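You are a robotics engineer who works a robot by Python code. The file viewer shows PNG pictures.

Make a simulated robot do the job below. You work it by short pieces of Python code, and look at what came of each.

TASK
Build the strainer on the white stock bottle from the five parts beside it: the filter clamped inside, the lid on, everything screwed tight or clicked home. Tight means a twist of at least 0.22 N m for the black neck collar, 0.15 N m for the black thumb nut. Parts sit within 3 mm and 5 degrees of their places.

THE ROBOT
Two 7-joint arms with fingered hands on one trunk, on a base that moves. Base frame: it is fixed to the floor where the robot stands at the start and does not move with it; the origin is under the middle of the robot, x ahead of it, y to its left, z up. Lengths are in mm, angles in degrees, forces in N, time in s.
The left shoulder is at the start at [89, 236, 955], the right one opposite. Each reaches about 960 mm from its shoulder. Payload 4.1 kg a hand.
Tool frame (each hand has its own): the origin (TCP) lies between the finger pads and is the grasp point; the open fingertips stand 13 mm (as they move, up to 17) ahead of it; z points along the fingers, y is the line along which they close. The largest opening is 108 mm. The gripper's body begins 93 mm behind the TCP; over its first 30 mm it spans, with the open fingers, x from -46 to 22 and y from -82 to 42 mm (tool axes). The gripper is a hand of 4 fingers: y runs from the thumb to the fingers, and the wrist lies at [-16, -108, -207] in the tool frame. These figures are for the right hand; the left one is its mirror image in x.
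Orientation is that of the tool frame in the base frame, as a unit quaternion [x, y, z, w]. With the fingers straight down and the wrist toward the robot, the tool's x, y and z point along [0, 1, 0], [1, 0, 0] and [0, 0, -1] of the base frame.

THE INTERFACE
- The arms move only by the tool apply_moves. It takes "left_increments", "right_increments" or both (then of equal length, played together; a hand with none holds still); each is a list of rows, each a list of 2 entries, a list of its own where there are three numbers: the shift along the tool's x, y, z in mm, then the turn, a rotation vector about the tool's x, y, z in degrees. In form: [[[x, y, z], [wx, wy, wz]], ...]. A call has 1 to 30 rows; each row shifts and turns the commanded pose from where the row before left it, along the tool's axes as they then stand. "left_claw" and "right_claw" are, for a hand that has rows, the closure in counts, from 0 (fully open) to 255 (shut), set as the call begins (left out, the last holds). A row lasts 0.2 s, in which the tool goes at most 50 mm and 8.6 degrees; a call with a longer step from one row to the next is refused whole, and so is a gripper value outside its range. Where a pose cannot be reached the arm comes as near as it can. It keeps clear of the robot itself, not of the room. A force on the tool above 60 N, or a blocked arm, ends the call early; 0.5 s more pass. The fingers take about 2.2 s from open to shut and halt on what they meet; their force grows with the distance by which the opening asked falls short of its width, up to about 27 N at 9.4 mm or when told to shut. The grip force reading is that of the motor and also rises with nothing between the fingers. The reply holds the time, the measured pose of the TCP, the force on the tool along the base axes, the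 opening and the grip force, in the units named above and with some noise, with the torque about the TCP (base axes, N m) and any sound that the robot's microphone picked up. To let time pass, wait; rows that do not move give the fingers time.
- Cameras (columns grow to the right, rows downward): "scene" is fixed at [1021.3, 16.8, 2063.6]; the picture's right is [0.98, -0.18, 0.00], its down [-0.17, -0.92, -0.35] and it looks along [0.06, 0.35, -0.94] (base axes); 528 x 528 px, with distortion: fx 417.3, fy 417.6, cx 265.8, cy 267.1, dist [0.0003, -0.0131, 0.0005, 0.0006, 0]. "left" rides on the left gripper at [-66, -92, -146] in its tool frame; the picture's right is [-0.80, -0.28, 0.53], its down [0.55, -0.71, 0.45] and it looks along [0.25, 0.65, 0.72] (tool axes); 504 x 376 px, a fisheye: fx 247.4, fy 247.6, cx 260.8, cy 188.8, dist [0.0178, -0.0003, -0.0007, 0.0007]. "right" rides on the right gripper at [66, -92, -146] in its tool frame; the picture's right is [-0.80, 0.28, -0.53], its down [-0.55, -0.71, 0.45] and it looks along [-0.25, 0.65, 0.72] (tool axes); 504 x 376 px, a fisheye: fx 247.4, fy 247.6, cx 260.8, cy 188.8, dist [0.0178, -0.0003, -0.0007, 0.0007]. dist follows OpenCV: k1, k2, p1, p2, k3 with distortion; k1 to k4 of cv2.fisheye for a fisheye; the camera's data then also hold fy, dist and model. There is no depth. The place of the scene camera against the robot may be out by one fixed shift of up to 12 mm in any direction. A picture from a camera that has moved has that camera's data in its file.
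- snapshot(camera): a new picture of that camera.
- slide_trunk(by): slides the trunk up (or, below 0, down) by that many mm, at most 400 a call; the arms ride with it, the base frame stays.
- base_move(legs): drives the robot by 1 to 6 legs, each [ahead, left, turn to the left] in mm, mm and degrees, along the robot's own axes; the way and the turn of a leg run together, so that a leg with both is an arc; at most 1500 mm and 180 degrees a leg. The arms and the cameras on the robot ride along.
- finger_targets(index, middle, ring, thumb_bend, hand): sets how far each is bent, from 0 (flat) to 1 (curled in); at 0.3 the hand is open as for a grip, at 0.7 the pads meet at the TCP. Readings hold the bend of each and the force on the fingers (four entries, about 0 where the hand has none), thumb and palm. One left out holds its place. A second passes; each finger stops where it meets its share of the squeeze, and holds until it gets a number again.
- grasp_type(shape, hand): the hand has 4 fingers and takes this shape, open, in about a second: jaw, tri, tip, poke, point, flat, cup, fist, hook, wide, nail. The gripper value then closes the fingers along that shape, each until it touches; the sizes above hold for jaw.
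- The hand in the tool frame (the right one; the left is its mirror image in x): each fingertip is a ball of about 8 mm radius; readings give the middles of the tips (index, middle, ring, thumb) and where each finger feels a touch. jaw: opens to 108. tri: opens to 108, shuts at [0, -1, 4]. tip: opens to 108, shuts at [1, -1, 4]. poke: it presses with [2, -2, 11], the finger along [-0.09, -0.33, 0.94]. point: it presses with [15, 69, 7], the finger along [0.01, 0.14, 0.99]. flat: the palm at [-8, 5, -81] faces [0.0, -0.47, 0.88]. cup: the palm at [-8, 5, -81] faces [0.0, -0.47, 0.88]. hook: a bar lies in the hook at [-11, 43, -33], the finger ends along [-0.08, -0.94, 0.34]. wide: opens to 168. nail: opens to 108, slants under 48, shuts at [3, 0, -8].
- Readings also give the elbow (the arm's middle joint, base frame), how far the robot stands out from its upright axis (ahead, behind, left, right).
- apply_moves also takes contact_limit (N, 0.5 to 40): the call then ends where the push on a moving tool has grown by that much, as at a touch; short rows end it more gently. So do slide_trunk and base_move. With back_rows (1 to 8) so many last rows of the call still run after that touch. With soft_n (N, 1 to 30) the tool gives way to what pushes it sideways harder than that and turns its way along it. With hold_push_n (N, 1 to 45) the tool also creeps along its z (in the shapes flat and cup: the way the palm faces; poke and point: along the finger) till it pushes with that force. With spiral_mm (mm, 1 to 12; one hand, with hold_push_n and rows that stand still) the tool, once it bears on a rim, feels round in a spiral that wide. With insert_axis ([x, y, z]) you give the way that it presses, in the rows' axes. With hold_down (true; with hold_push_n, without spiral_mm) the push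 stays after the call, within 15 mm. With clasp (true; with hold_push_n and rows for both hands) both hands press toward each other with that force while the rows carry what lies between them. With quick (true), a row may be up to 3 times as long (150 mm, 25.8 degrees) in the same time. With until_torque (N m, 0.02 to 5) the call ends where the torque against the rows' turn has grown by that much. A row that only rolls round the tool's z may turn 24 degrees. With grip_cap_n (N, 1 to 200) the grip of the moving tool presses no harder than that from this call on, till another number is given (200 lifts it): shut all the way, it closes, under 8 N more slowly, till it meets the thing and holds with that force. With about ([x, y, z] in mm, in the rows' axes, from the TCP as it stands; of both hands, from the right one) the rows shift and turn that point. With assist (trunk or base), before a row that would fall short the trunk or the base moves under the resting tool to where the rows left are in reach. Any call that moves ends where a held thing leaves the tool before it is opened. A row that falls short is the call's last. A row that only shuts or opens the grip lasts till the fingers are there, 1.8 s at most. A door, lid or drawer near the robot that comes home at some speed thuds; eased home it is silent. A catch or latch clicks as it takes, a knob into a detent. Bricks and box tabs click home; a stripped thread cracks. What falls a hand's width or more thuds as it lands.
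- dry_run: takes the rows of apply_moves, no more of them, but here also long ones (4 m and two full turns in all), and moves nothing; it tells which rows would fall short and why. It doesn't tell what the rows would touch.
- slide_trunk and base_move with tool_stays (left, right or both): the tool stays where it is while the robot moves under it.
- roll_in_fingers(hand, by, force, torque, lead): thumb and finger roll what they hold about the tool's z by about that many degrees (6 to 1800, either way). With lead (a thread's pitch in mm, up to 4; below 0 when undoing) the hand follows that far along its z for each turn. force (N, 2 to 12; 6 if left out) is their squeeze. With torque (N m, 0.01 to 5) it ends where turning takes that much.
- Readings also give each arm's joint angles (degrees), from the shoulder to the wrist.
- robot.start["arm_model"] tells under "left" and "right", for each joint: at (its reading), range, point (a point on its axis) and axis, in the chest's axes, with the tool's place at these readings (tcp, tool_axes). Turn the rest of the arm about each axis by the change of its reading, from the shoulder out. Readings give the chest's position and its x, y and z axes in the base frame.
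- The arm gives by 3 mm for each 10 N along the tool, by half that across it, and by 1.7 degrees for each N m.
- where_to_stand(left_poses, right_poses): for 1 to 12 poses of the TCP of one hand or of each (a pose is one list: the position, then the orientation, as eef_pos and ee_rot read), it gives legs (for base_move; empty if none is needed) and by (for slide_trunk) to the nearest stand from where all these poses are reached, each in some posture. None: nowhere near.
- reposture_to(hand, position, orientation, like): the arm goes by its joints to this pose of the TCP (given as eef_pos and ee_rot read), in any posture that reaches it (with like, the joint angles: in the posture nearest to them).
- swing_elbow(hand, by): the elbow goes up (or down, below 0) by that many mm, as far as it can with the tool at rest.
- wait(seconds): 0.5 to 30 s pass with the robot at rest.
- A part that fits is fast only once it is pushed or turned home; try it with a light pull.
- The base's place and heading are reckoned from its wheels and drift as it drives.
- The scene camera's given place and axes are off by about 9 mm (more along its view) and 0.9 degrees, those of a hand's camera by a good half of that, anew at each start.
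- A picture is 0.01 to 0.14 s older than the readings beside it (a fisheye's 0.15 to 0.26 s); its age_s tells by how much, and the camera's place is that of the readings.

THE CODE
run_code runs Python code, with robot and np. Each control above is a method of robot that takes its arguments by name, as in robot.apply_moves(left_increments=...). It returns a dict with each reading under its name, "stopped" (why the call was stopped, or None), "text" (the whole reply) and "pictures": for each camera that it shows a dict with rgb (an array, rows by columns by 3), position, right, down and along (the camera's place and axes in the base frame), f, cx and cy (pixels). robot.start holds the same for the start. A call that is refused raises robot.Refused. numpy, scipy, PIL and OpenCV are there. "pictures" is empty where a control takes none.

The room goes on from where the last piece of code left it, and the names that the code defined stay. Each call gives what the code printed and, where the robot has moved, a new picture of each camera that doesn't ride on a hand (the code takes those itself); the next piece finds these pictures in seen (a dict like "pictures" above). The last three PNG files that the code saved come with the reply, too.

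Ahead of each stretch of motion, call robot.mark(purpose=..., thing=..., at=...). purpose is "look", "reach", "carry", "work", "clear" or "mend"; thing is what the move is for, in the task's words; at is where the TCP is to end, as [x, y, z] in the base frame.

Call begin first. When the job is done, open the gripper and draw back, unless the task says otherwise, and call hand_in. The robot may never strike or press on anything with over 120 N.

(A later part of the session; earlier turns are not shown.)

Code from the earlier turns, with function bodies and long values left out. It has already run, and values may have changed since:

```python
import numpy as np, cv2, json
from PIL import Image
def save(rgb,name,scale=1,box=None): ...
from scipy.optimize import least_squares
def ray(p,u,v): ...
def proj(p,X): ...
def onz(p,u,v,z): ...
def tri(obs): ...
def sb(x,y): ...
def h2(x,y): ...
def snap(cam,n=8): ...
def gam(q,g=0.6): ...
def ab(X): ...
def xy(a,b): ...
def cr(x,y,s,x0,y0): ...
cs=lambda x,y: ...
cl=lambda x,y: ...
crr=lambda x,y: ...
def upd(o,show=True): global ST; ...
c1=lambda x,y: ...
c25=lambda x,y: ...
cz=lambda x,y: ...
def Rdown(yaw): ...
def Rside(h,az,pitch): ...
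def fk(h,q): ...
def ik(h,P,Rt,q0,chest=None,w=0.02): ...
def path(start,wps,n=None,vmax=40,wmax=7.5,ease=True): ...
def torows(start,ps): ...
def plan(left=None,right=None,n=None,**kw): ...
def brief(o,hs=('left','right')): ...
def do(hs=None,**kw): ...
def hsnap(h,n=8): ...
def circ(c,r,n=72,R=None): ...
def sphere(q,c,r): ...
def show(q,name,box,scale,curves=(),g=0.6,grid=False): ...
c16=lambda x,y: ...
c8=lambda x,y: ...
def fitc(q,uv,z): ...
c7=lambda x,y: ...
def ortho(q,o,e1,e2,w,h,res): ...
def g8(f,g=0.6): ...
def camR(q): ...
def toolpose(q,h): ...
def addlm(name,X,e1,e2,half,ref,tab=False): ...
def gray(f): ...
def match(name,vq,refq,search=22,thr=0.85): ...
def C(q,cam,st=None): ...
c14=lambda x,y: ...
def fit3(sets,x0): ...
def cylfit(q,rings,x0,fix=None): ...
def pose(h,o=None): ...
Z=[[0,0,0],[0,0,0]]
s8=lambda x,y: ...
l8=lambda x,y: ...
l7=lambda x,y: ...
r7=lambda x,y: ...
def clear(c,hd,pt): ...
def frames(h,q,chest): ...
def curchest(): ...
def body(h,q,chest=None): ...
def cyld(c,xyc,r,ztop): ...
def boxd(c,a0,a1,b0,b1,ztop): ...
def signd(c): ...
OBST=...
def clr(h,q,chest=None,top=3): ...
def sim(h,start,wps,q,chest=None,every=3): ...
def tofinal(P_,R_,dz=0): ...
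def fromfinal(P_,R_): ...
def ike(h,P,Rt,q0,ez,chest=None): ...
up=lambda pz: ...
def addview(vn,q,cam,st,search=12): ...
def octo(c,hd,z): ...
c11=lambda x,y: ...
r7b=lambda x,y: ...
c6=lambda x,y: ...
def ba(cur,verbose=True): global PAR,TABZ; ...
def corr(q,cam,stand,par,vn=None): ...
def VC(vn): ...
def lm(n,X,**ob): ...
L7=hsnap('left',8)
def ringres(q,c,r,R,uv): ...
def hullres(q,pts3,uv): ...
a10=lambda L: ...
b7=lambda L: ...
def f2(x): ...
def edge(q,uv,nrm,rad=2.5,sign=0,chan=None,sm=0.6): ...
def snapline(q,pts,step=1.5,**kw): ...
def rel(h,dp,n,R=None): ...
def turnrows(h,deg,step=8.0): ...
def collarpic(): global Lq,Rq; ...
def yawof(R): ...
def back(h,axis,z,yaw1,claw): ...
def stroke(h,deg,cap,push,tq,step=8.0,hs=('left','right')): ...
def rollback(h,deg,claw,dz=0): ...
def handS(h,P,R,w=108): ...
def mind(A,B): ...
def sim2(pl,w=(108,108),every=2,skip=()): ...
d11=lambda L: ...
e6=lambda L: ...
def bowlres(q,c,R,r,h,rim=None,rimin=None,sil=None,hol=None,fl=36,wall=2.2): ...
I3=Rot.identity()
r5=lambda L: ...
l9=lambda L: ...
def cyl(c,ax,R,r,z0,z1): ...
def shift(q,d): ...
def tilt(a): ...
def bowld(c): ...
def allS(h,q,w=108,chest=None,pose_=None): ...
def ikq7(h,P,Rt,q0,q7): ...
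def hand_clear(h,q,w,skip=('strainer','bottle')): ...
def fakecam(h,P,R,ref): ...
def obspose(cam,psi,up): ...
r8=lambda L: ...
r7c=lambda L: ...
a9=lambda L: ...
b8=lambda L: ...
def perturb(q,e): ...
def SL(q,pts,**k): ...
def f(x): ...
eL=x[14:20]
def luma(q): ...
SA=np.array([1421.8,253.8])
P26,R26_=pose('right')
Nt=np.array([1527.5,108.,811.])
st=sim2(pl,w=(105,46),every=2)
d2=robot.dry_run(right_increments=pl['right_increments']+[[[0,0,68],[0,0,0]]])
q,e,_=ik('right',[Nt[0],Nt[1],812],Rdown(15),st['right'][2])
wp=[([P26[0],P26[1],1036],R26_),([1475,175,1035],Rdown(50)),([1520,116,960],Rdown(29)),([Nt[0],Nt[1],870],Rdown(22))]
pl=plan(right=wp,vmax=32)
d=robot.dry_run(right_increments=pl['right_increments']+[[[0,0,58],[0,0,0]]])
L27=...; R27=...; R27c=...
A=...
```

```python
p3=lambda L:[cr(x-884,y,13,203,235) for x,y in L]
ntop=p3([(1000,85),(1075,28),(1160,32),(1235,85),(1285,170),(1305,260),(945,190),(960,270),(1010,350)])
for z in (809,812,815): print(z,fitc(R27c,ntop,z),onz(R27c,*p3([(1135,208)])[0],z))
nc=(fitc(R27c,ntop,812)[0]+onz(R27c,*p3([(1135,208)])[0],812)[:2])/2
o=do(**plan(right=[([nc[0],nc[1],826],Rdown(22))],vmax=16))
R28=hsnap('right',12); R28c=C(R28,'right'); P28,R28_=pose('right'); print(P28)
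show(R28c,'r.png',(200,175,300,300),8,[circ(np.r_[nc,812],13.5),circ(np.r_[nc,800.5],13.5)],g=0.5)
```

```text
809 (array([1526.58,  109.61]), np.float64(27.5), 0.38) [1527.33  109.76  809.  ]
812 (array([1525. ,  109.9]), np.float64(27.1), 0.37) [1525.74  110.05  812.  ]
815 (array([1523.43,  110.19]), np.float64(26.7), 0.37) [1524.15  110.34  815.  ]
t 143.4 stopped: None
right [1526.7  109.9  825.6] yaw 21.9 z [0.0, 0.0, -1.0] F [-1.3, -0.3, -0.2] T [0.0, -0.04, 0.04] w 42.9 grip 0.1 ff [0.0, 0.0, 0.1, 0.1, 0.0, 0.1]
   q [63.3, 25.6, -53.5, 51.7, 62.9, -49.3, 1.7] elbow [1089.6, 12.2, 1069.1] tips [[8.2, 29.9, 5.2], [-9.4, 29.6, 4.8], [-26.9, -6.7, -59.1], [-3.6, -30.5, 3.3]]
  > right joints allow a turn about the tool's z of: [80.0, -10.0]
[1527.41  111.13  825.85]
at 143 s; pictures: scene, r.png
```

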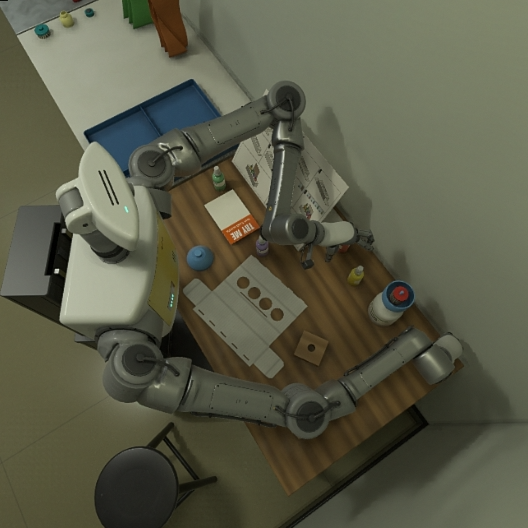

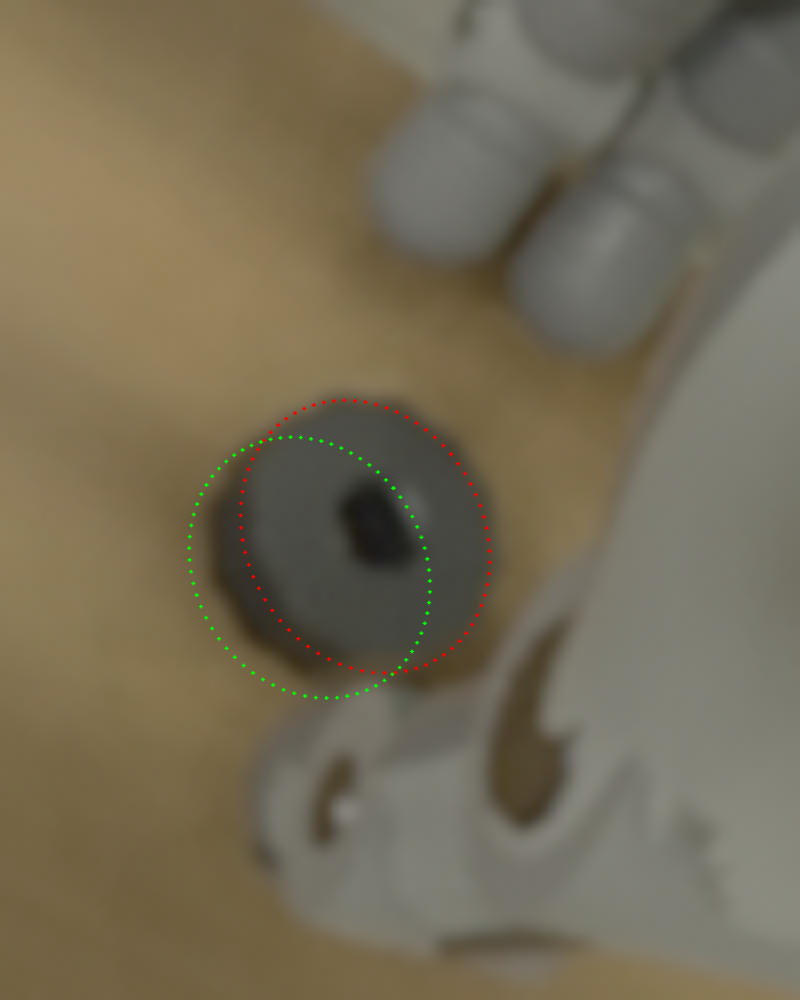

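```python
o=do(right_increments=rel('right',[-1,-1,-6],2)+rel('right',[0,0,-11],9),contact_limit=2.5)
R29=hsnap('right',12); R29c=C(R29,'right'); P29,R29_=pose('right'); print(P29)
show(R29c,'r.png',(200,175,300,300),8,[circ(np.r_[nc,812],13.5),circ(np.r_[nc,800.5],13.5)],g=0.5)
```

```text
t 146.1 stopped: stopped in row 11 (right hand): the force on the tool changed by as much as was asked; the commanded pose now lies on the row's line, as far along as the tool got
right [1526.4  108.8  811.9] yaw 21.9 z [0.0, 0.0, -1.0] F [-0.7, 0.7, 0.4] T [0.02, -0.02, 0.01] w 44.1 grip 0.0 ff [0.7, 0.0, 0.0, 0.0, 0.5, 0.1]
   q [62.8, 24.7, -53.6, 49.9, 63.0, -48.1, 0.6] elbow [1086.9, 18.4, 1065.9] tips [[9.1, 30.4, 3.7], [-9.3, 30.1, 4.3], [-26.9, -6.7, -59.1], [-3.6, -30.5, 3.3]]
  > right_touch: [[14.6, 30.6, 12.4], -, -, [0.9, -34.8, 13.8]]
  > right joints allow a turn about the tool's z of: [80.0, -10.0]
  > stopped in row 11 (right hand): the force on the tool changed by as much as was asked; the commanded pose now lies on the row's line, as far along as the tool got
[1527.11  110.74  813.09]
at 146 s; pictures: scene, r.png
```

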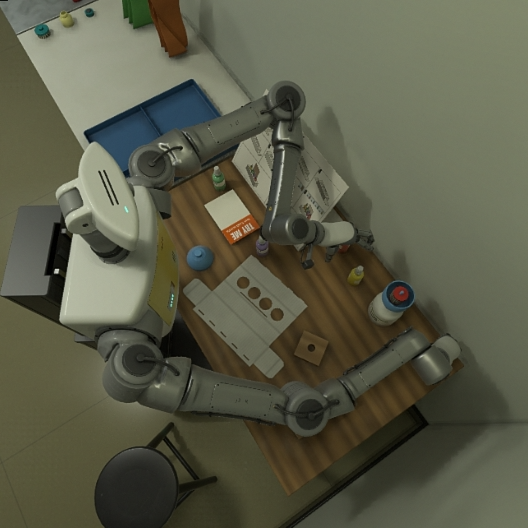

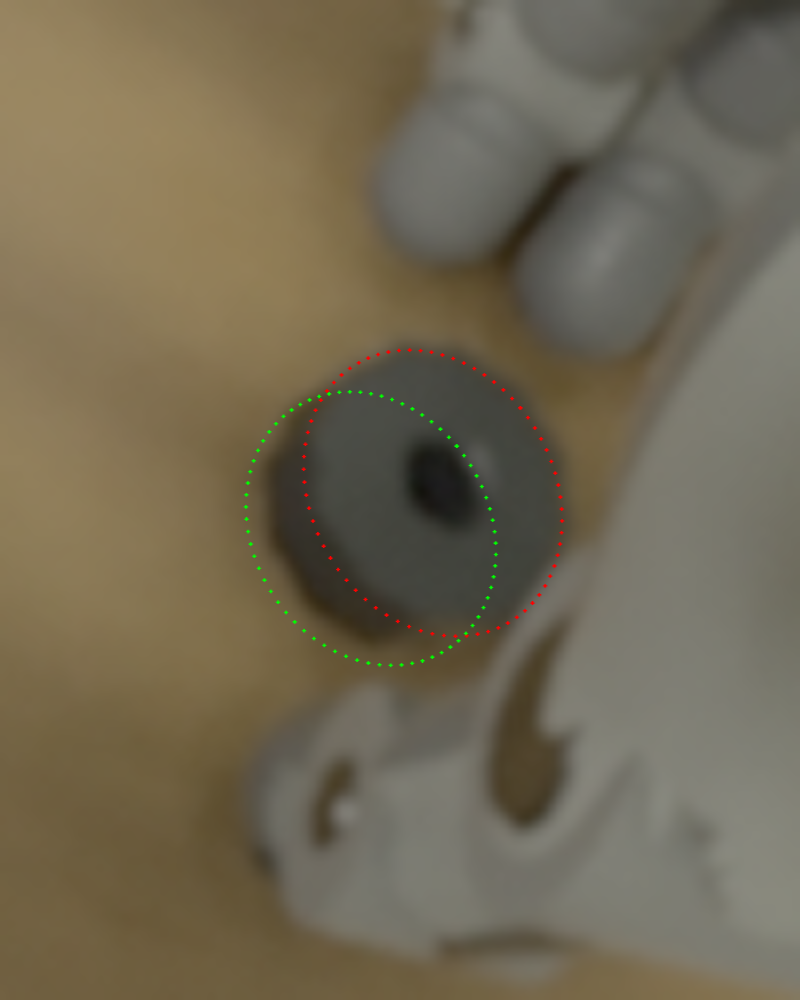

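```python
o=do(right_increments=[Z],right_claw=255,grip_cap_n=8,hold_push_n=1.5)
R30=hsnap('right',12); R30c=C(R30,'right'); P30,R30_=pose('right'); print(P30)
L30=hsnap('left',12)
show(R30c,'r.png',(200,175,300,300),8,g=0.5); show(L30,'l.png',(410,110,470,175),14,g=0.5)
```

```text
t 146.8 stopped: None
right [1526.1  108.6  813. ] yaw 21.9 z [0.0, 0.0, -1.0] F [-0.4, -1.1, 1.3] T [-0.04, 0.04, 0.02] w 27.9 grip 0.1 ff [0.0, 0.0, 0.0, 0.1, 1.8, 0.1]
   q [62.8, 24.8, -53.6, 49.9, 63.1, -48.2, 0.5] elbow [1088.8, 18.9, 1064.8] tips [[9.4, 19.9, 4.6], [-9.4, 22.2, 4.2], [-26.9, -6.7, -59.1], [-1.8, -23.5, 2.8]]
  > right_touch: [-, -, -, [2.5, -27.9, 13.0]]
  > right joints allow a turn about the tool's z of: [80.0, -10.0]
[1526.36  109.01  813.  ]
at 147 s; pictures: scene, r.png, l.png
```

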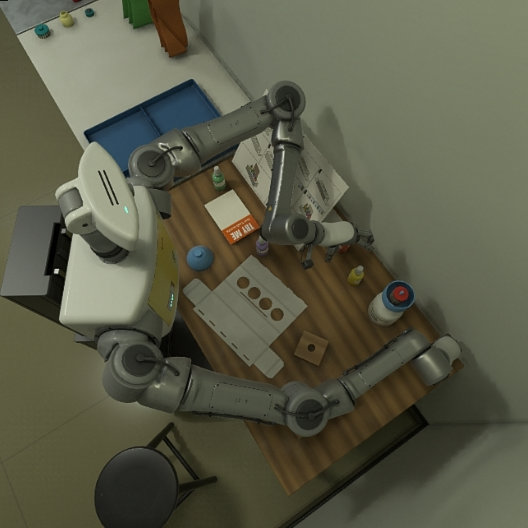

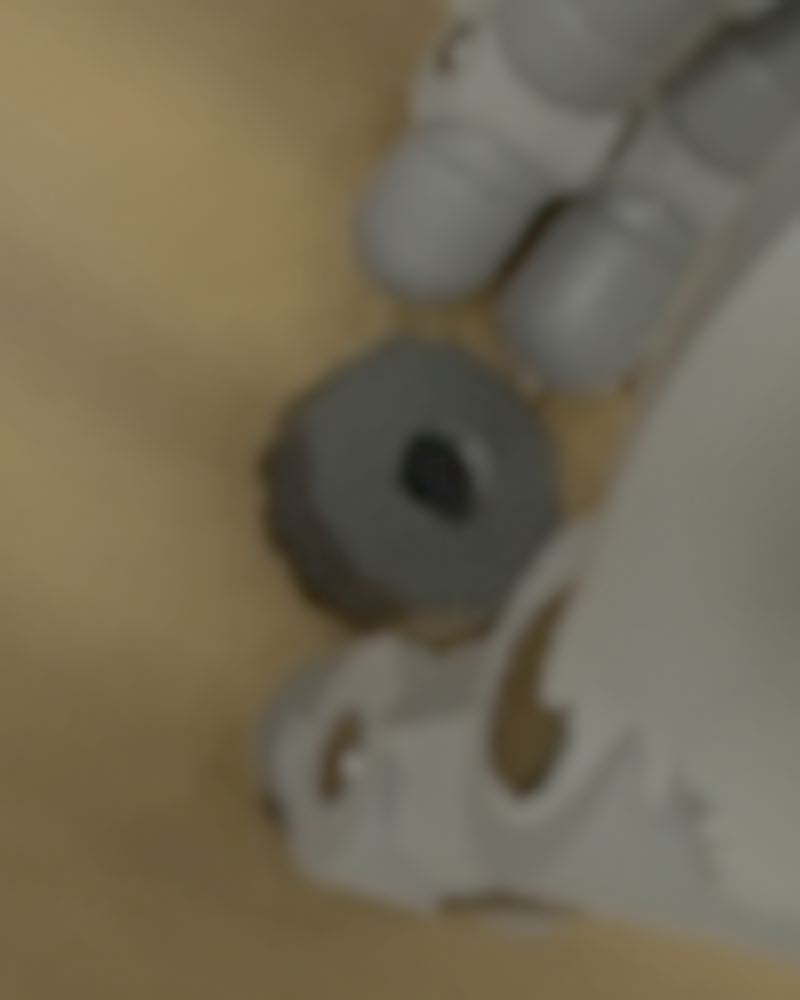

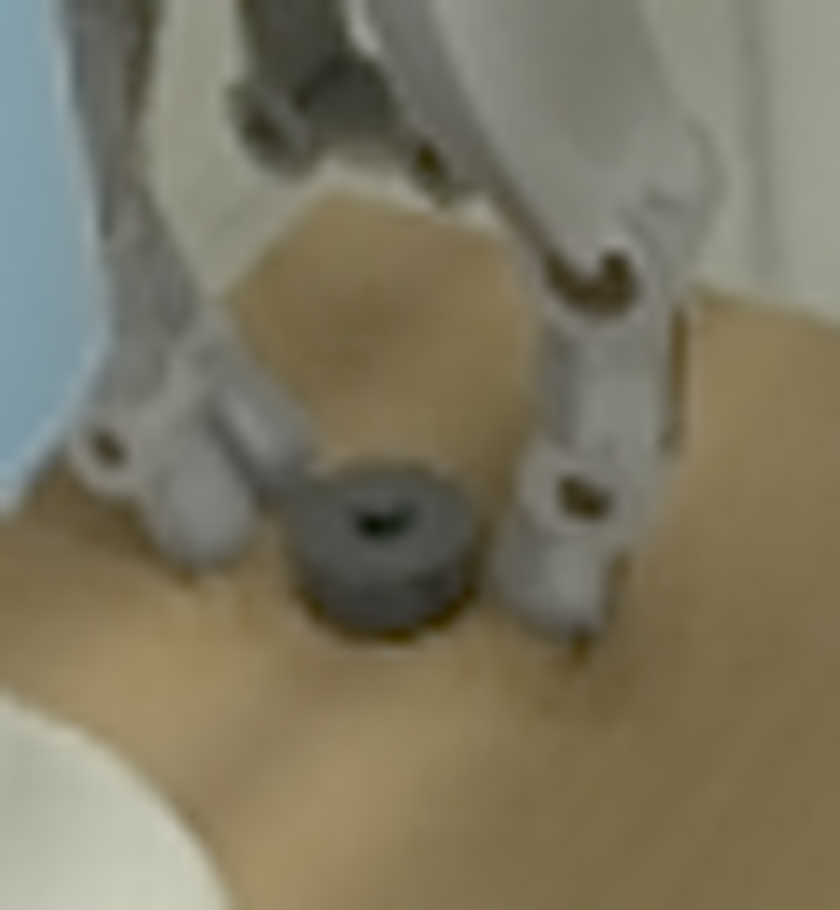

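```python
o=do(right_increments=[Z,Z,Z],right_claw=255,grip_cap_n=8)
R30=hsnap('right',12); R30c=C(R30,'right'); P30,R30_=pose('right'); print(P30)
L30=hsnap('left',12)
show(R30c,'r.png',(200,175,300,300),7,g=0.5); show(L30,'l.png',(410,110,470,175),12,g=0.5)
```

```text
t 147.8 stopped: None
right [1526.2  109.   812.9] yaw 21.9 z [0.0, 0.0, -1.0] F [0.4, 0.4, 1.2] T [0.02, 0.03, -0.02] w 18.6 grip 8.5 ff [4.5, 4.6, 0.1, 0.0, 8.4, 0.0]
   q [62.8, 24.8, -53.5, 50.0, 63.0, -48.1, 0.6] elbow [1088.8, 18.9, 1064.8] tips [[10.0, 15.9, 4.8], [-9.7, 16.9, 5.6], [-26.6, -7.9, -64.7], [-0.1, -20.1, 2.8]]
  > left_mean force: [-0.24, -0.22, 0.05]
  > right_mean force: [0.03, -0.1, 1.49]
  > right_touch: [[6.1, 11.9, 4.8], [-7.7, 11.2, 4.8], -, [0.2, -14.4, 3.3]]
  > right joints allow a turn about the tool's z of: [80.0, -10.0]
[1526.52  109.39  812.9 ]
at 148 s; pictures: scene, r.png, l.png
```

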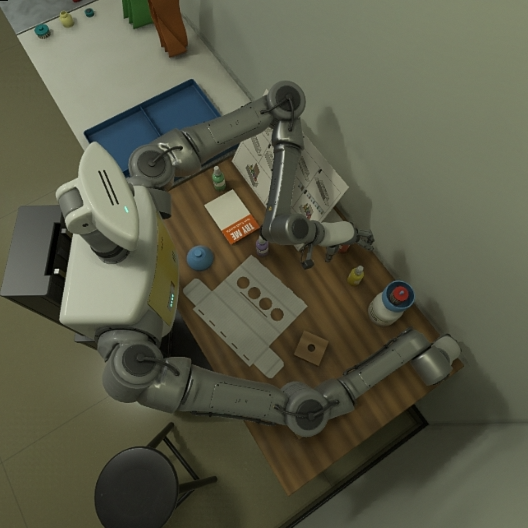

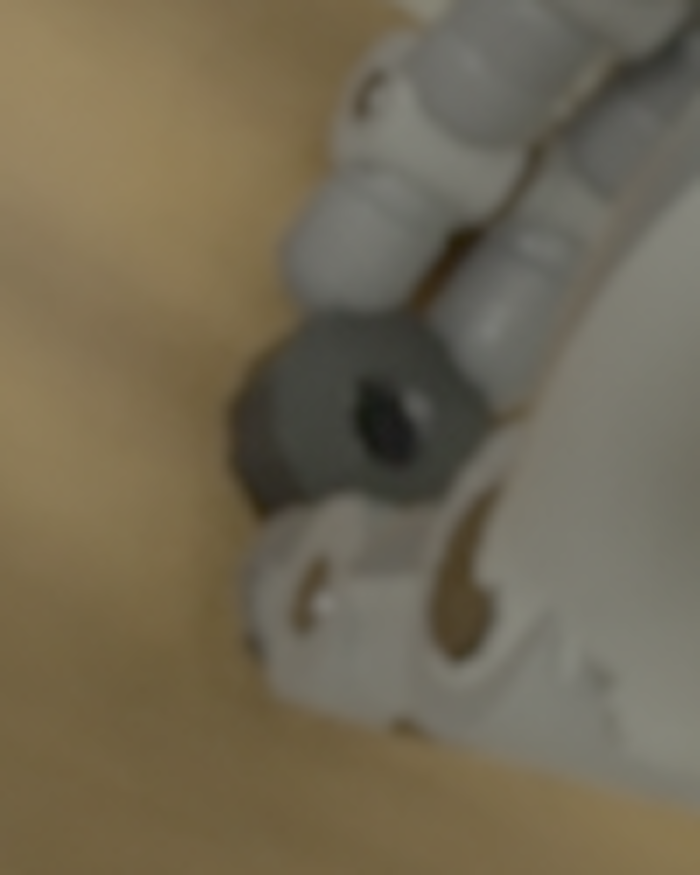

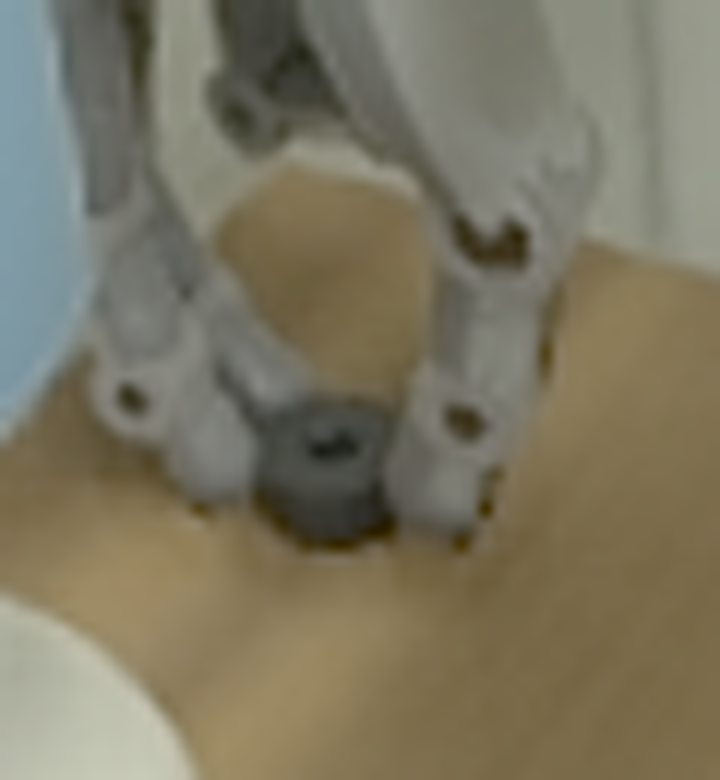

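```python
robot.mark(purpose='carry',thing='black thumb nut',at=[float(SA[0]),float(SA[1]),1024.])
st0=(P30+[0,0,16],R30_)
wp=[([1525,110,900],Rdown(24)),([1510,128,1000],Rdown(38)),([1468,190,1046],Rdown(58)),([SA[0],SA[1],1046],Rdown(75))]
rows=rel('right',[0,0,16],2)+torows(st0,path(st0,wp,vmax=34))
pl={'right_increments':rows}; st=sim2(pl,w=(105,30),every=3); d=robot.dry_run(**pl); print(d['text'][:40])
if 'every row is in reach' in d['text']:
    o=do(**pl)
    L31=hsnap('left',16); R31=hsnap('right',16); L31c=perturb(C(L31,'left'),eL); R31c=C(R31,'right'); P31,R31_=pose('right'); print(P31)
    show(luma(L31c),'l.png',(330,40,410,125),13,g=0.6); show(luma(R31c),'r.png',(180,190,295,315),9,g=0.5)
```

```text
0 LR 226 | r [1527  109  821] q[ 64  24 -54  49  64 -49   0] elbz 1068 [('table', 7), ('wall', 36)]
3 LR 230 | r [1526  110  876] q[ 66  28 -52  56  65 -54   2] elbz 1090 [('wall', 37), ('table', 62)]
6 LR 254 | r [1517  119  972] q[ 71  32 -49  61  74 -63  -7] elbz 1138 [('wall', 37), ('strainer', 107)]
9 LR 218 | r [1484  166 1038] q[ 76  33 -45  65  84 -73 -20] elbz 1168 [('wall', 46), ('strainer', 61)]
12 LR 124 | r [1432  240 1046] q[ 75  31 -44  73  91 -79 -30] elbz 1164 [('strainer', 21), ('filter', 32)]
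13 LR 107 | r [1422  254 1046] q[ 75  30 -44  74  92 -79 -31] elbz 1162 [('strainer', 26), ('filter', 32)]
every row is in reach
right fingertips a
t 151.2 stopped: None
right [1420.4  254.1 1044.8] yaw 75.2 z [-0.004, -0.003, -1.0] F [-0.1, 0.2, 0.2] T [0.0, 0.04, -0.02] w 17.5 grip 7.4 ff [4.0, 4.2, 0.1, 0.1, 8.0, 0.0]
   q [75.4, 31.4, -44.7, 76.0, 92.7, -79.3, -30.1] elbow [1109.6, -5.4, 1163.9] tips [[10.0, 15.9, 4.8], [-9.1, 17.3, 2.7], [-26.9, -3.6, -71.5], [-0.5, -20.1, 4.7]]
  > right_touch: [[6.4, 10.5, 4.2], [-7.8, 11.1, 3.5], -, [0.3, -13.6, 3.9]]
  > right joints allow a turn about the tool's z of: [190.0, -40.0]
[1420.54  254.25 1046.16]
at 151 s; pictures: scene, l.png, r.png
```

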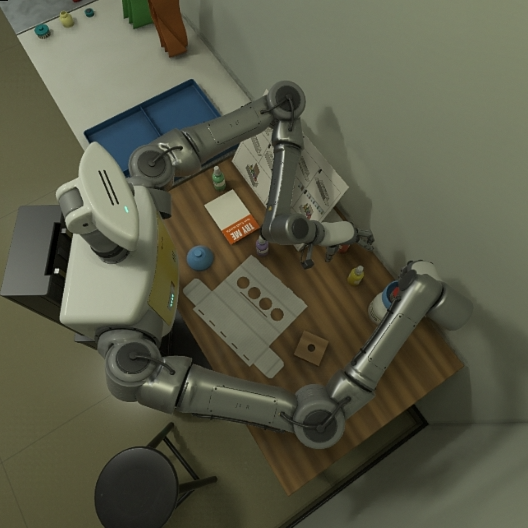

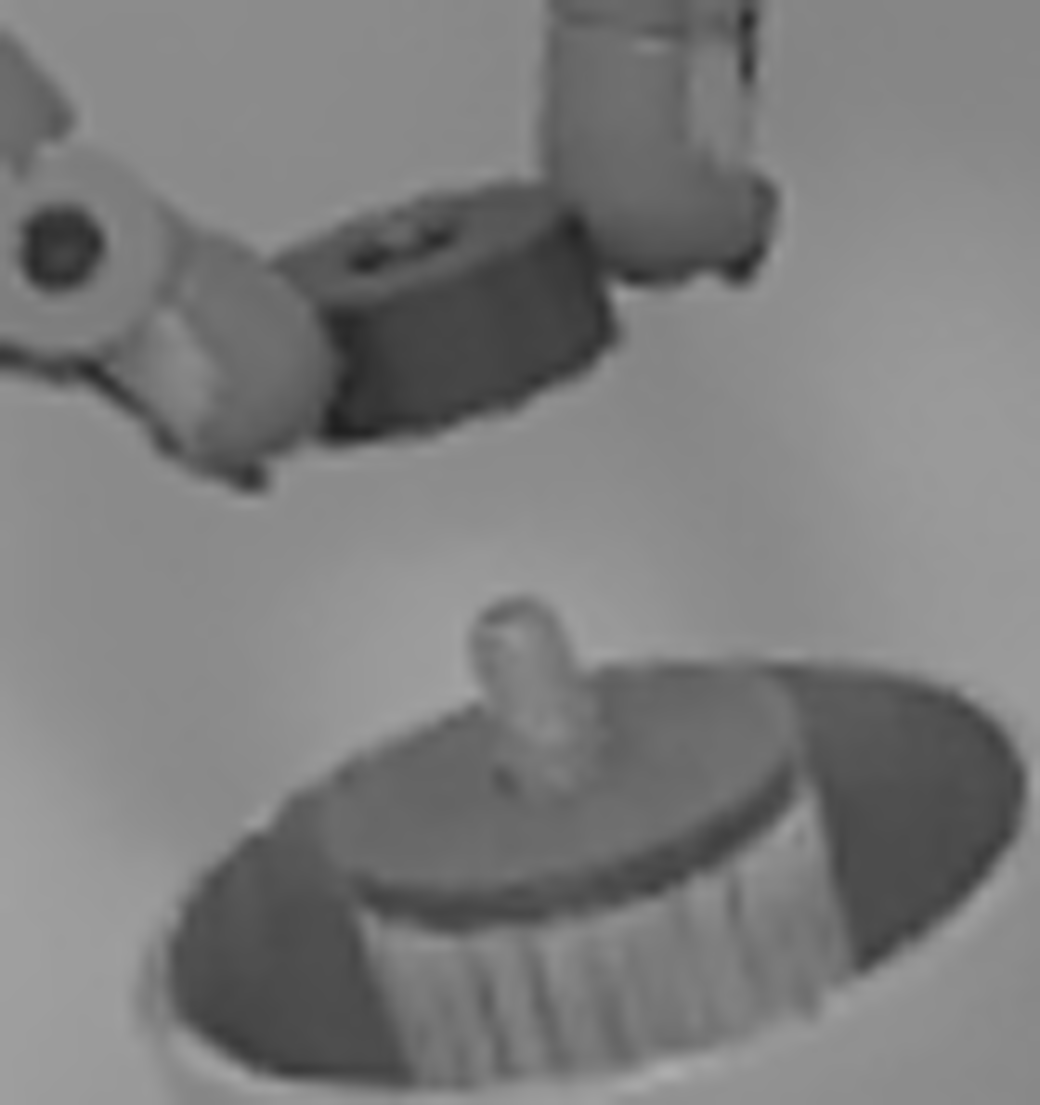

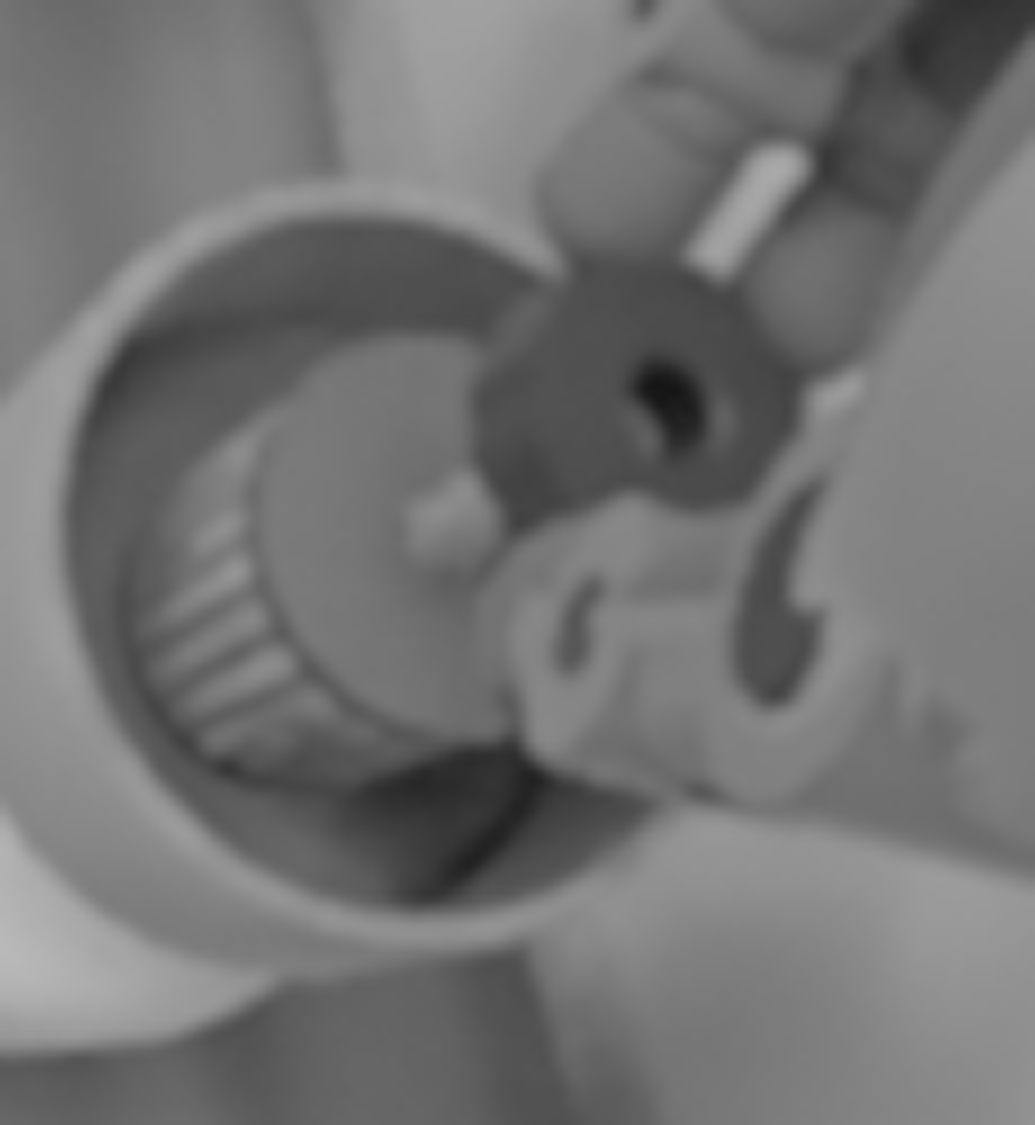

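```python
a13=lambda L:[cr(x,y,13,330,40) for x,y in L]; b9=lambda L:[cr(x,y,9,180,190) for x,y in L]
nL_sil=np.vstack([SL(L31c,a13([(290,250),(350,218),(430,195),(520,182)]),rad=1.2),SL(L31c,a13([(335,447),(430,432),(520,403),(600,362)]),rad=1.2),SL(L31c,a13([(619,330),(612,295)]),rad=1.2,step=.8)])
nL_top=SL(L31c,a13([(345,312),(420,295),(500,262),(560,222)]),rad=1.2)
nL_h=a13([(402,247)])[0]
nR_sil=np.vstack([SL(R31c,b9([(480,370),(472,420),(490,480)]),rad=1.2),SL(R31c,b9([(800,395),(795,430)]),rad=1.2),SL(R31c,b9([(698,277),(725,285)]),rad=1.2),SL(R31c,b9([(680,508),(730,508)]),rad=1.2)])
nR_h=b9([(682,409)])[0]
wL_in=np.vstack([SL(L31c,a13([(260,835),(195,900),(170,965),(200,1030),(290,1070),(400,1082)]),rad=1.2),SL(L31c,a13([(865,972),(970,890),(1022,800),(1005,725),(930,680),(820,664)]),rad=1.2)])
wR_in=SL(R31c,b9([(530,265),(450,225),(350,210),(250,232),(160,295),(95,390),(65,510),(80,630),(135,750),(230,850),(330,900),(430,912),(540,890),(620,835)]),rad=1.5)
sL2=np.vstack([SL(L31c,a13([(472,655),(480,690)]),rad=1.0,step=.8),SL(L31c,a13([(565,620),(577,660)]),rad=1.0,step=.8)])
def f(x):
    cb=x[:3]; ct=x[3:6]; R,ax=tilt(x[6:8]); r,h=x[8:10]; Lq=perturb(L31c,x[10:16]); Nn=cyl(ct,ax,R,r,-h,0)
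    return np.r_[ringres(Lq,cb,36.58,None,wL_in),ringres(R31c,cb,36.58,None,wR_in),hullres(Lq,cyl(cb,np.array([0,0,1.]),I3,4.0,-20,25),sL2),hullres(Lq,Nn,nL_sil)*.7,ringres(Lq,ct,r,R,nL_top)*.7,2*(proj(Lq,ct)[0]-nL_h),hullres(R31c,Nn,nR_sil)*.7,2*(proj(R31c,ct)[0]-nR_h),x[10:13]/2*.4,x[13:16]/.2*.4,x[6:8]/2*.4]
x0=np.r_[SA,991,P31+[0,0,-2],0,0,13.6,10.5,np.zeros(6)]
s=least_squares(f,x0,x_scale='jac',loss='soft_l1',f_scale=.4); x=s.x; sd=np.sqrt(np.diag(np.linalg.pinv(s.jac.T@s.jac)))*0.4
for nm,sl in (('rim',slice(0,3)),('ntop',slice(3,6)),('tilt',slice(6,8)),('r,h',slice(8,10)),('dL',slice(10,16))): print(nm,x[sl],sd[sl])
R,ax=tilt(x[6:8]); nb=x[3:6]-x[9]*ax; print('nut bottom',nb,np.std(s.fun),'in tool',R31_.inv().apply(nb-P31)); XN=x; eL2=x[10:16]
rings=[circ(x[:3],36.58),circ(x[:3]+[0,0,21.8],4),circ(nb,x[8],R=R),circ(x[3:6],x[8],R=R),circ(x[3:6],4.4,R=R),circ(x[:3]+[0,0,8.2],19.5)]
show(luma(perturb(L31c,eL2)),'l.png',(330,40,410,125),10,rings,g=0.6); show(luma(R31c),'r.png',(180,190,295,315),7,rings,g=0.5)
```

```text
rim [1421.84  254.95  991.07] [0.09 0.1  0.29]
ntop [1420.86  254.1  1043.28] [0.33 0.25 0.37]
tilt [-0.14 -0.15] [0.91 0.67]
r,h [12.89 10.82] [0.21 0.21]
dL [-1.31  1.46  0.77 -0.02  0.05  0.03] [0.62 0.84 0.88 0.13 0.16 0.19]
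nut bottom [1420.89  254.07 1032.46] 0.5301973745790107 in tool [-0.42 -0.02 13.7 ]
at 151 s; pictures: l.png, r.png
```

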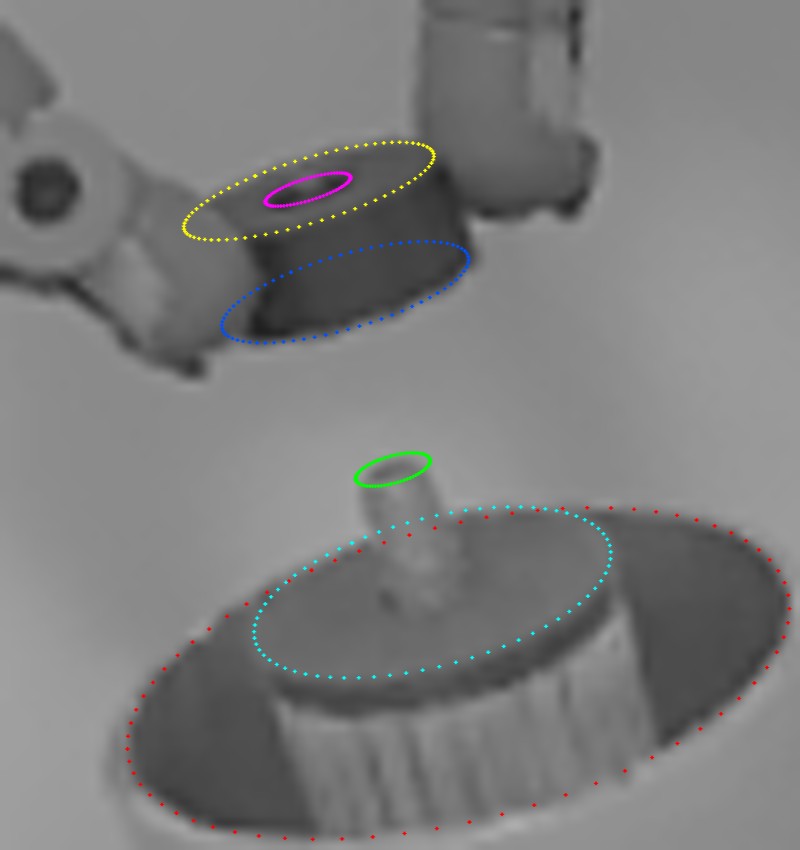

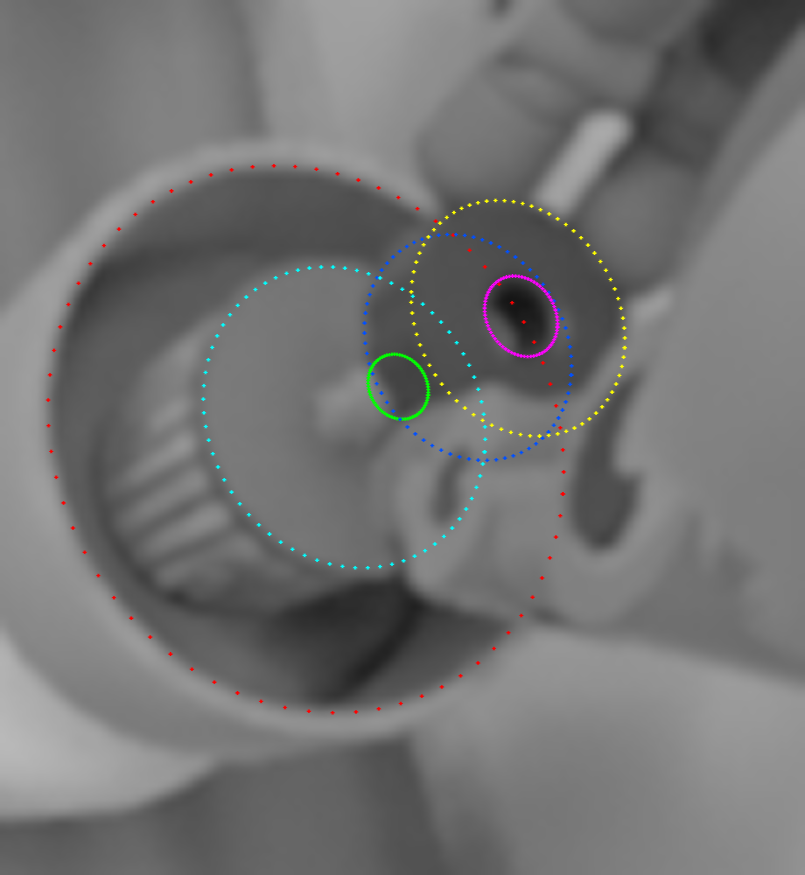

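```python
o=do(right_increments=rel('right',[0.9,0.8,-16.5],3))
L32=hsnap('left',16); R32=hsnap('right',16); L32c=perturb(C(L32,'left'),eL2); R32c=C(R32,'right'); P32,R32_=pose('right'); print(P32,P32-P31)
SA=XN[:2].copy(); c=np.r_[SA,XN[5]+(P32-P31)[2]]
rings=[circ(XN[:3],36.58),circ(XN[:3]+[0,0,21.8],4),circ(c-[0,0,10.8],12.9),circ(c,12.9),circ(c,4.4)]
show(luma(L32c),'l.png',(330,50,410,125),13,rings,g=0.6); show(luma(R32c),'r.png',(185,185,300,310),8,rings,g=0.5)
```

```text
t 152.2 stopped: None
right [1420.7  254.9 1029.7] yaw 75.1 z [-0.004, -0.001, -1.0] F [0.3, 0.0, -0.2] T [-0.02, 0.04, 0.02] w 19.2 grip 7.4 ff [3.8, 4.2, 0.0, 0.1, 7.6, 0.1]
   q [74.3, 30.9, -45.1, 75.9, 91.9, -78.4, -30.6] elbow [1105.6, -5.3, 1154.1] tips [[10.0, 15.4, 4.1], [-9.0, 16.0, 3.6], [-26.9, -3.6, -71.5], [-0.9, -20.5, 2.8]]
  > right_touch: [[6.1, 11.3, 3.3], [-6.9, 11.1, 3.7], -, [-0.2, -13.6, 3.2]]
  > right joints allow a turn about the tool's z of: [190.0, -40.0]
[1420.73  255.33 1029.25] [  0.18   1.07 -16.91]
at 152 s; pictures: scene, l.png, r.png
```

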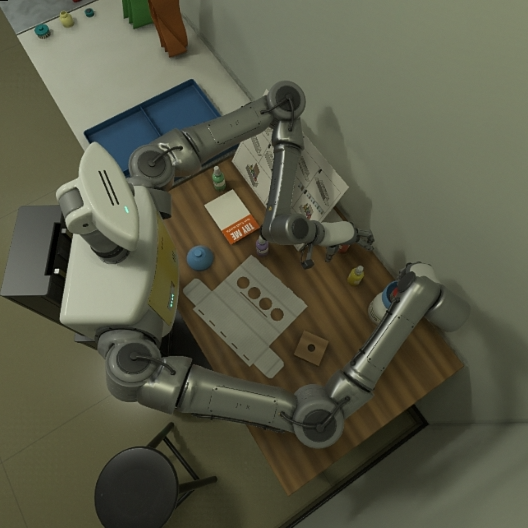

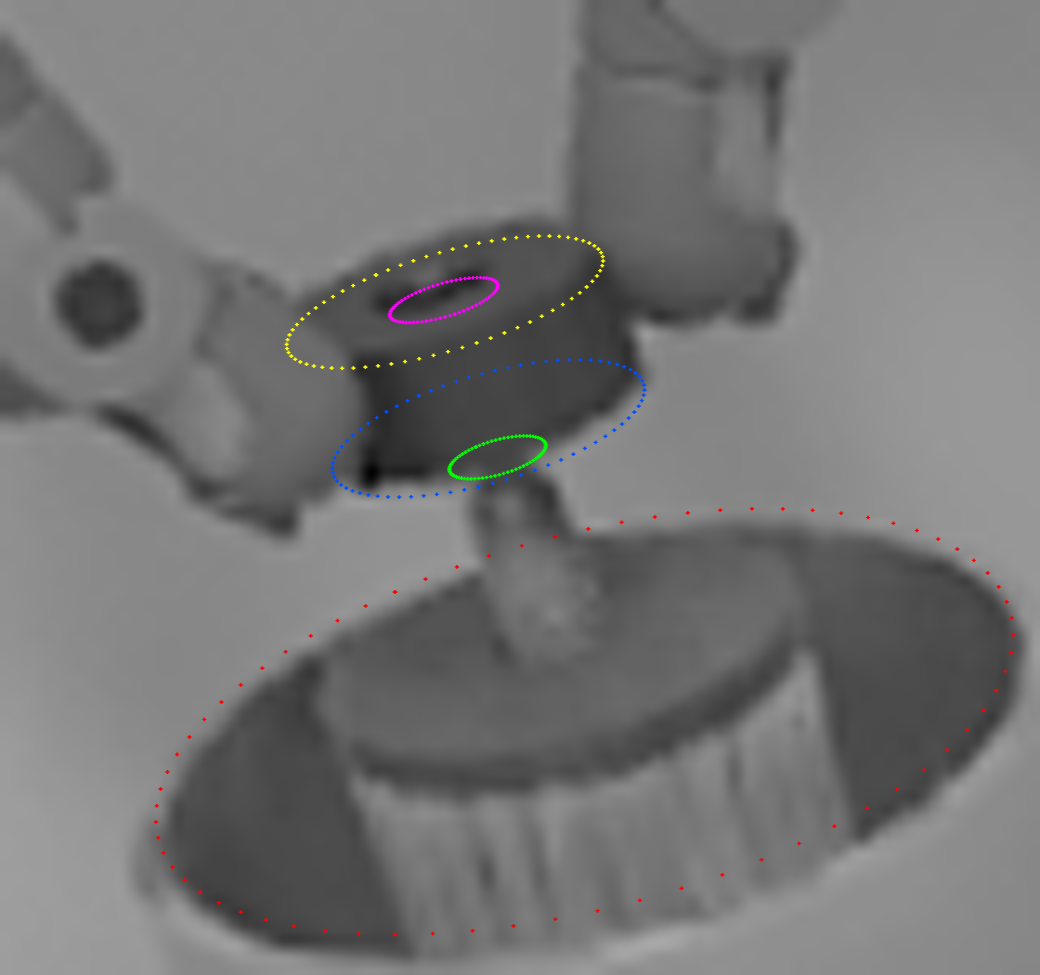

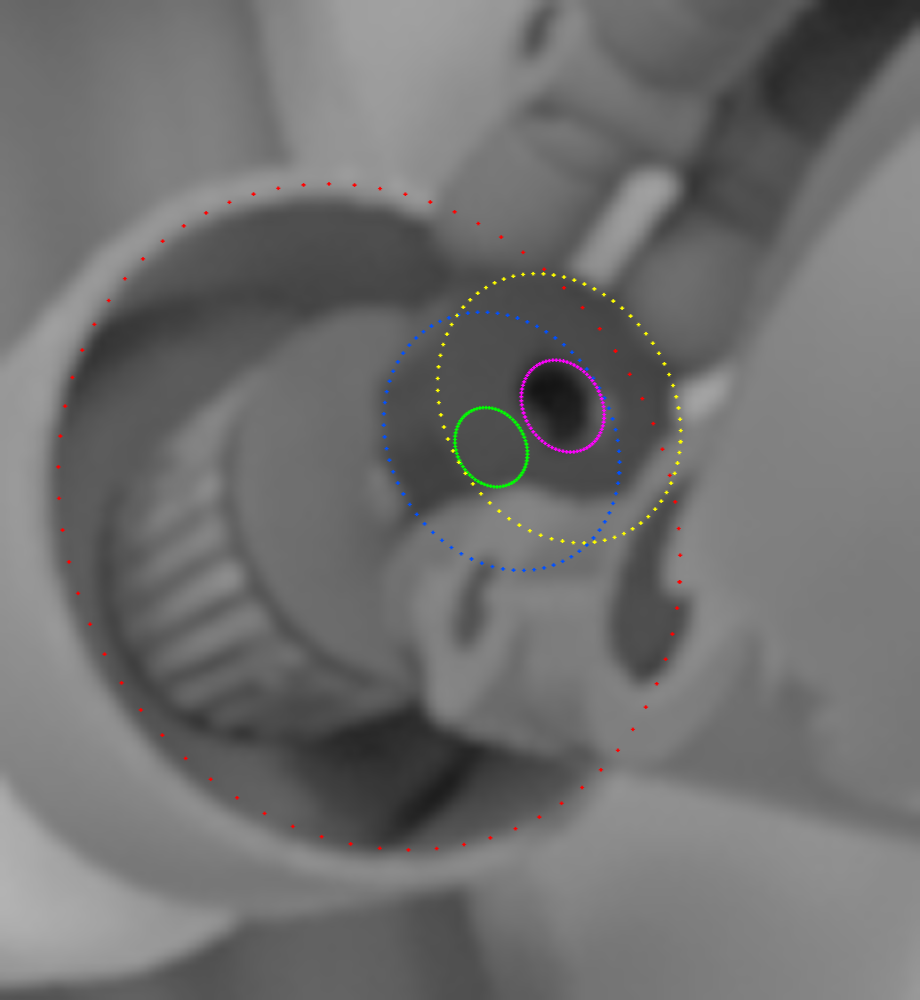

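```python
a13=lambda L:[cr(x,y,13,330,50) for x,y in L]; b8=lambda L:[cr(x,y,8,185,185) for x,y in L]
nL_sil2=np.vstack([SL(L32c,a13([(325,280),(380,248),(460,225),(540,217)]),rad=1.2),SL(L32c,a13([(375,488),(450,476)]),rad=1.2),SL(L32c,a13([(560,445),(625,405)]),rad=1.2),SL(L32c,a13([(645,372),(638,335)]),rad=1.2,step=.8)])
nL_h2=a13([(433,288)])[0]
wL_in2=np.vstack([SL(L32c,a13([(290,672),(200,755),(168,835),(200,900),(290,945),(400,955)]),rad=1.2),SL(L32c,a13([(865,842),(970,760),(1022,670),(1005,595),(930,550),(820,530)]),rad=1.2)])
wR_in2=SL(R32c,b8([(420,215),(320,200),(220,222),(130,285),(75,385),(55,490),(75,600),(130,710),(220,797),(320,842),(410,855),(500,838),(570,795)]),rad=1.5)
sL3=np.vstack([SL(L32c,a13([(468,500),(480,560)]),rad=1.0,step=.8),SL(L32c,a13([(558,485),(573,525)]),rad=1.0,step=.8)])
def f(x):
    cb=x[:3]; ct=x[3:6]; R,ax=tilt(XN[6:8]); r,h=XN[8:10]; Lq=perturb(L32c,x[6:12]); Nn=cyl(ct,ax,R,r,-h,0)
    # the nut has not moved in the right camera: reuse its points there
    return np.r_[ringres(Lq,cb,36.58,None,wL_in2),ringres(R32c,cb,36.58,None,wR_in2),hullres(Lq,cyl(cb,np.array([0,0,1.]),I3,4.0,-20,25),sL3),hullres(Lq,Nn,nL_sil2)*.7,2*(proj(Lq,ct)[0]-nL_h2),hullres(R32c,Nn,nR_sil)*.7,2*(proj(R32c,ct)[0]-nR_h),x[6:9]/2*.4,x[9:12]/.2*.4]
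s=least_squares(f,np.r_[XN[:3],c,np.zeros(6)],x_scale='jac',loss='soft_l1',f_scale=.4); x=s.x; print(x[:3],x[3:6],'offset nut-stud',x[3:5]-x[:2],'gap',x[5]-10.8-x[2]-21.8,x[6:],np.std(s.fun)); XN2=x
rings=[circ(x[:3],36.58),circ(x[:3]+[0,0,21.8],4),circ(x[3:6]-[0,0,10.8],12.9),circ(x[3:6],12.9),circ(x[3:6],4.4)]
show(luma(perturb(L32c,x[6:12])),'l.png',(330,50,410,125),10,rings,g=0.6)
```

```text
[1421.66  254.29  988.61] [1420.63  255.3  1027.25] offset nut-stud [-1.03  1.01] gap 6.044796567482148 [ 2.4  -1.11 -0.66 -0.05  0.22 -0.02] 0.5311808076486279
at 152 s; pictures: l.png
```

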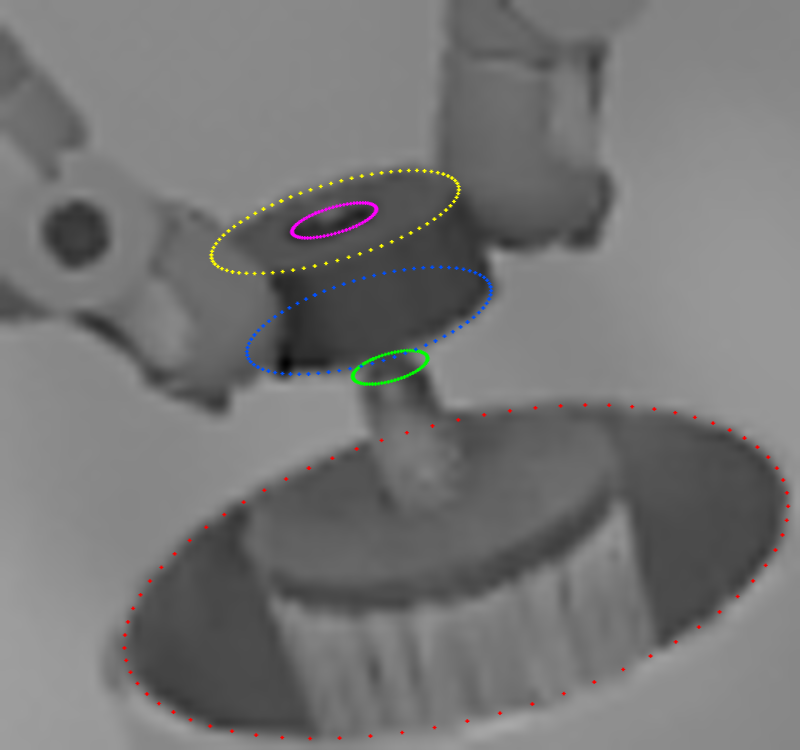

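```python
o=do(right_increments=rel('right',[0.8,-0.7,-2.5],1)+rel('right',[0,0,-12],10),contact_limit=2)
def nutpic(sc=12):
    global Lq,Rq
    Lq=hsnap('left',12); Rq=hsnap('right',8); P,R=pose('right'); print(P)
    Lf=dict(perturb(L32c,XN2[6:12])); Lf['f32']=Lq['f32']
    rings=[circ(XN2[:3],36.58),circ(XN2[:3]+[0,0,21.8],4),circ(XN2[:3]+[0,0,8.3],19.5)]
    show(luma(Lf),'l.png',(325,50,415,130),sc,rings,g=0.6); show(C(Rq,'right'),'r.png',(185,180,310,310),6,g=0.5)
nutpic()
```

```text
t 155.2 stopped: stopped in row 11 (right hand): the force on the tool changed by as much as was asked; the commanded pose now lies on the row's line, as far along as the tool got
right [1420.9  252.9 1016.1] yaw 75.1 z [-0.004, -0.001, -1.0] F [0.9, 0.1, 0.7] T [-0.03, 0.0, 0.0] w 17.9 grip 8.0 ff [4.3, 4.5, 0.0, 0.0, 8.0, 0.0]
   q [73.2, 30.6, -45.4, 75.8, 91.3, -77.7, -31.2] elbow [1104.7, -1.5, 1146.8] tips [[9.1, 15.0, 3.7], [-9.0, 16.0, 3.6], [-26.9, -3.6, -71.5], [-0.9, -20.5, 2.8]]
  > right_touch: [[5.9, 11.9, 3.8], [-7.2, 11.7, 4.5], -, [-0.6, -15.0, 3.3]]
  > right joints allow a turn about the tool's z of: [190.0, -40.0]
  > stopped in row 11 (right hand): the force on the tool changed by as much as was asked; the commanded pose now lies on the row's line, as far along as the tool got
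[1421.78  254.57 1016.55]
at 155 s; pictures: scene, l.png, r.png
```

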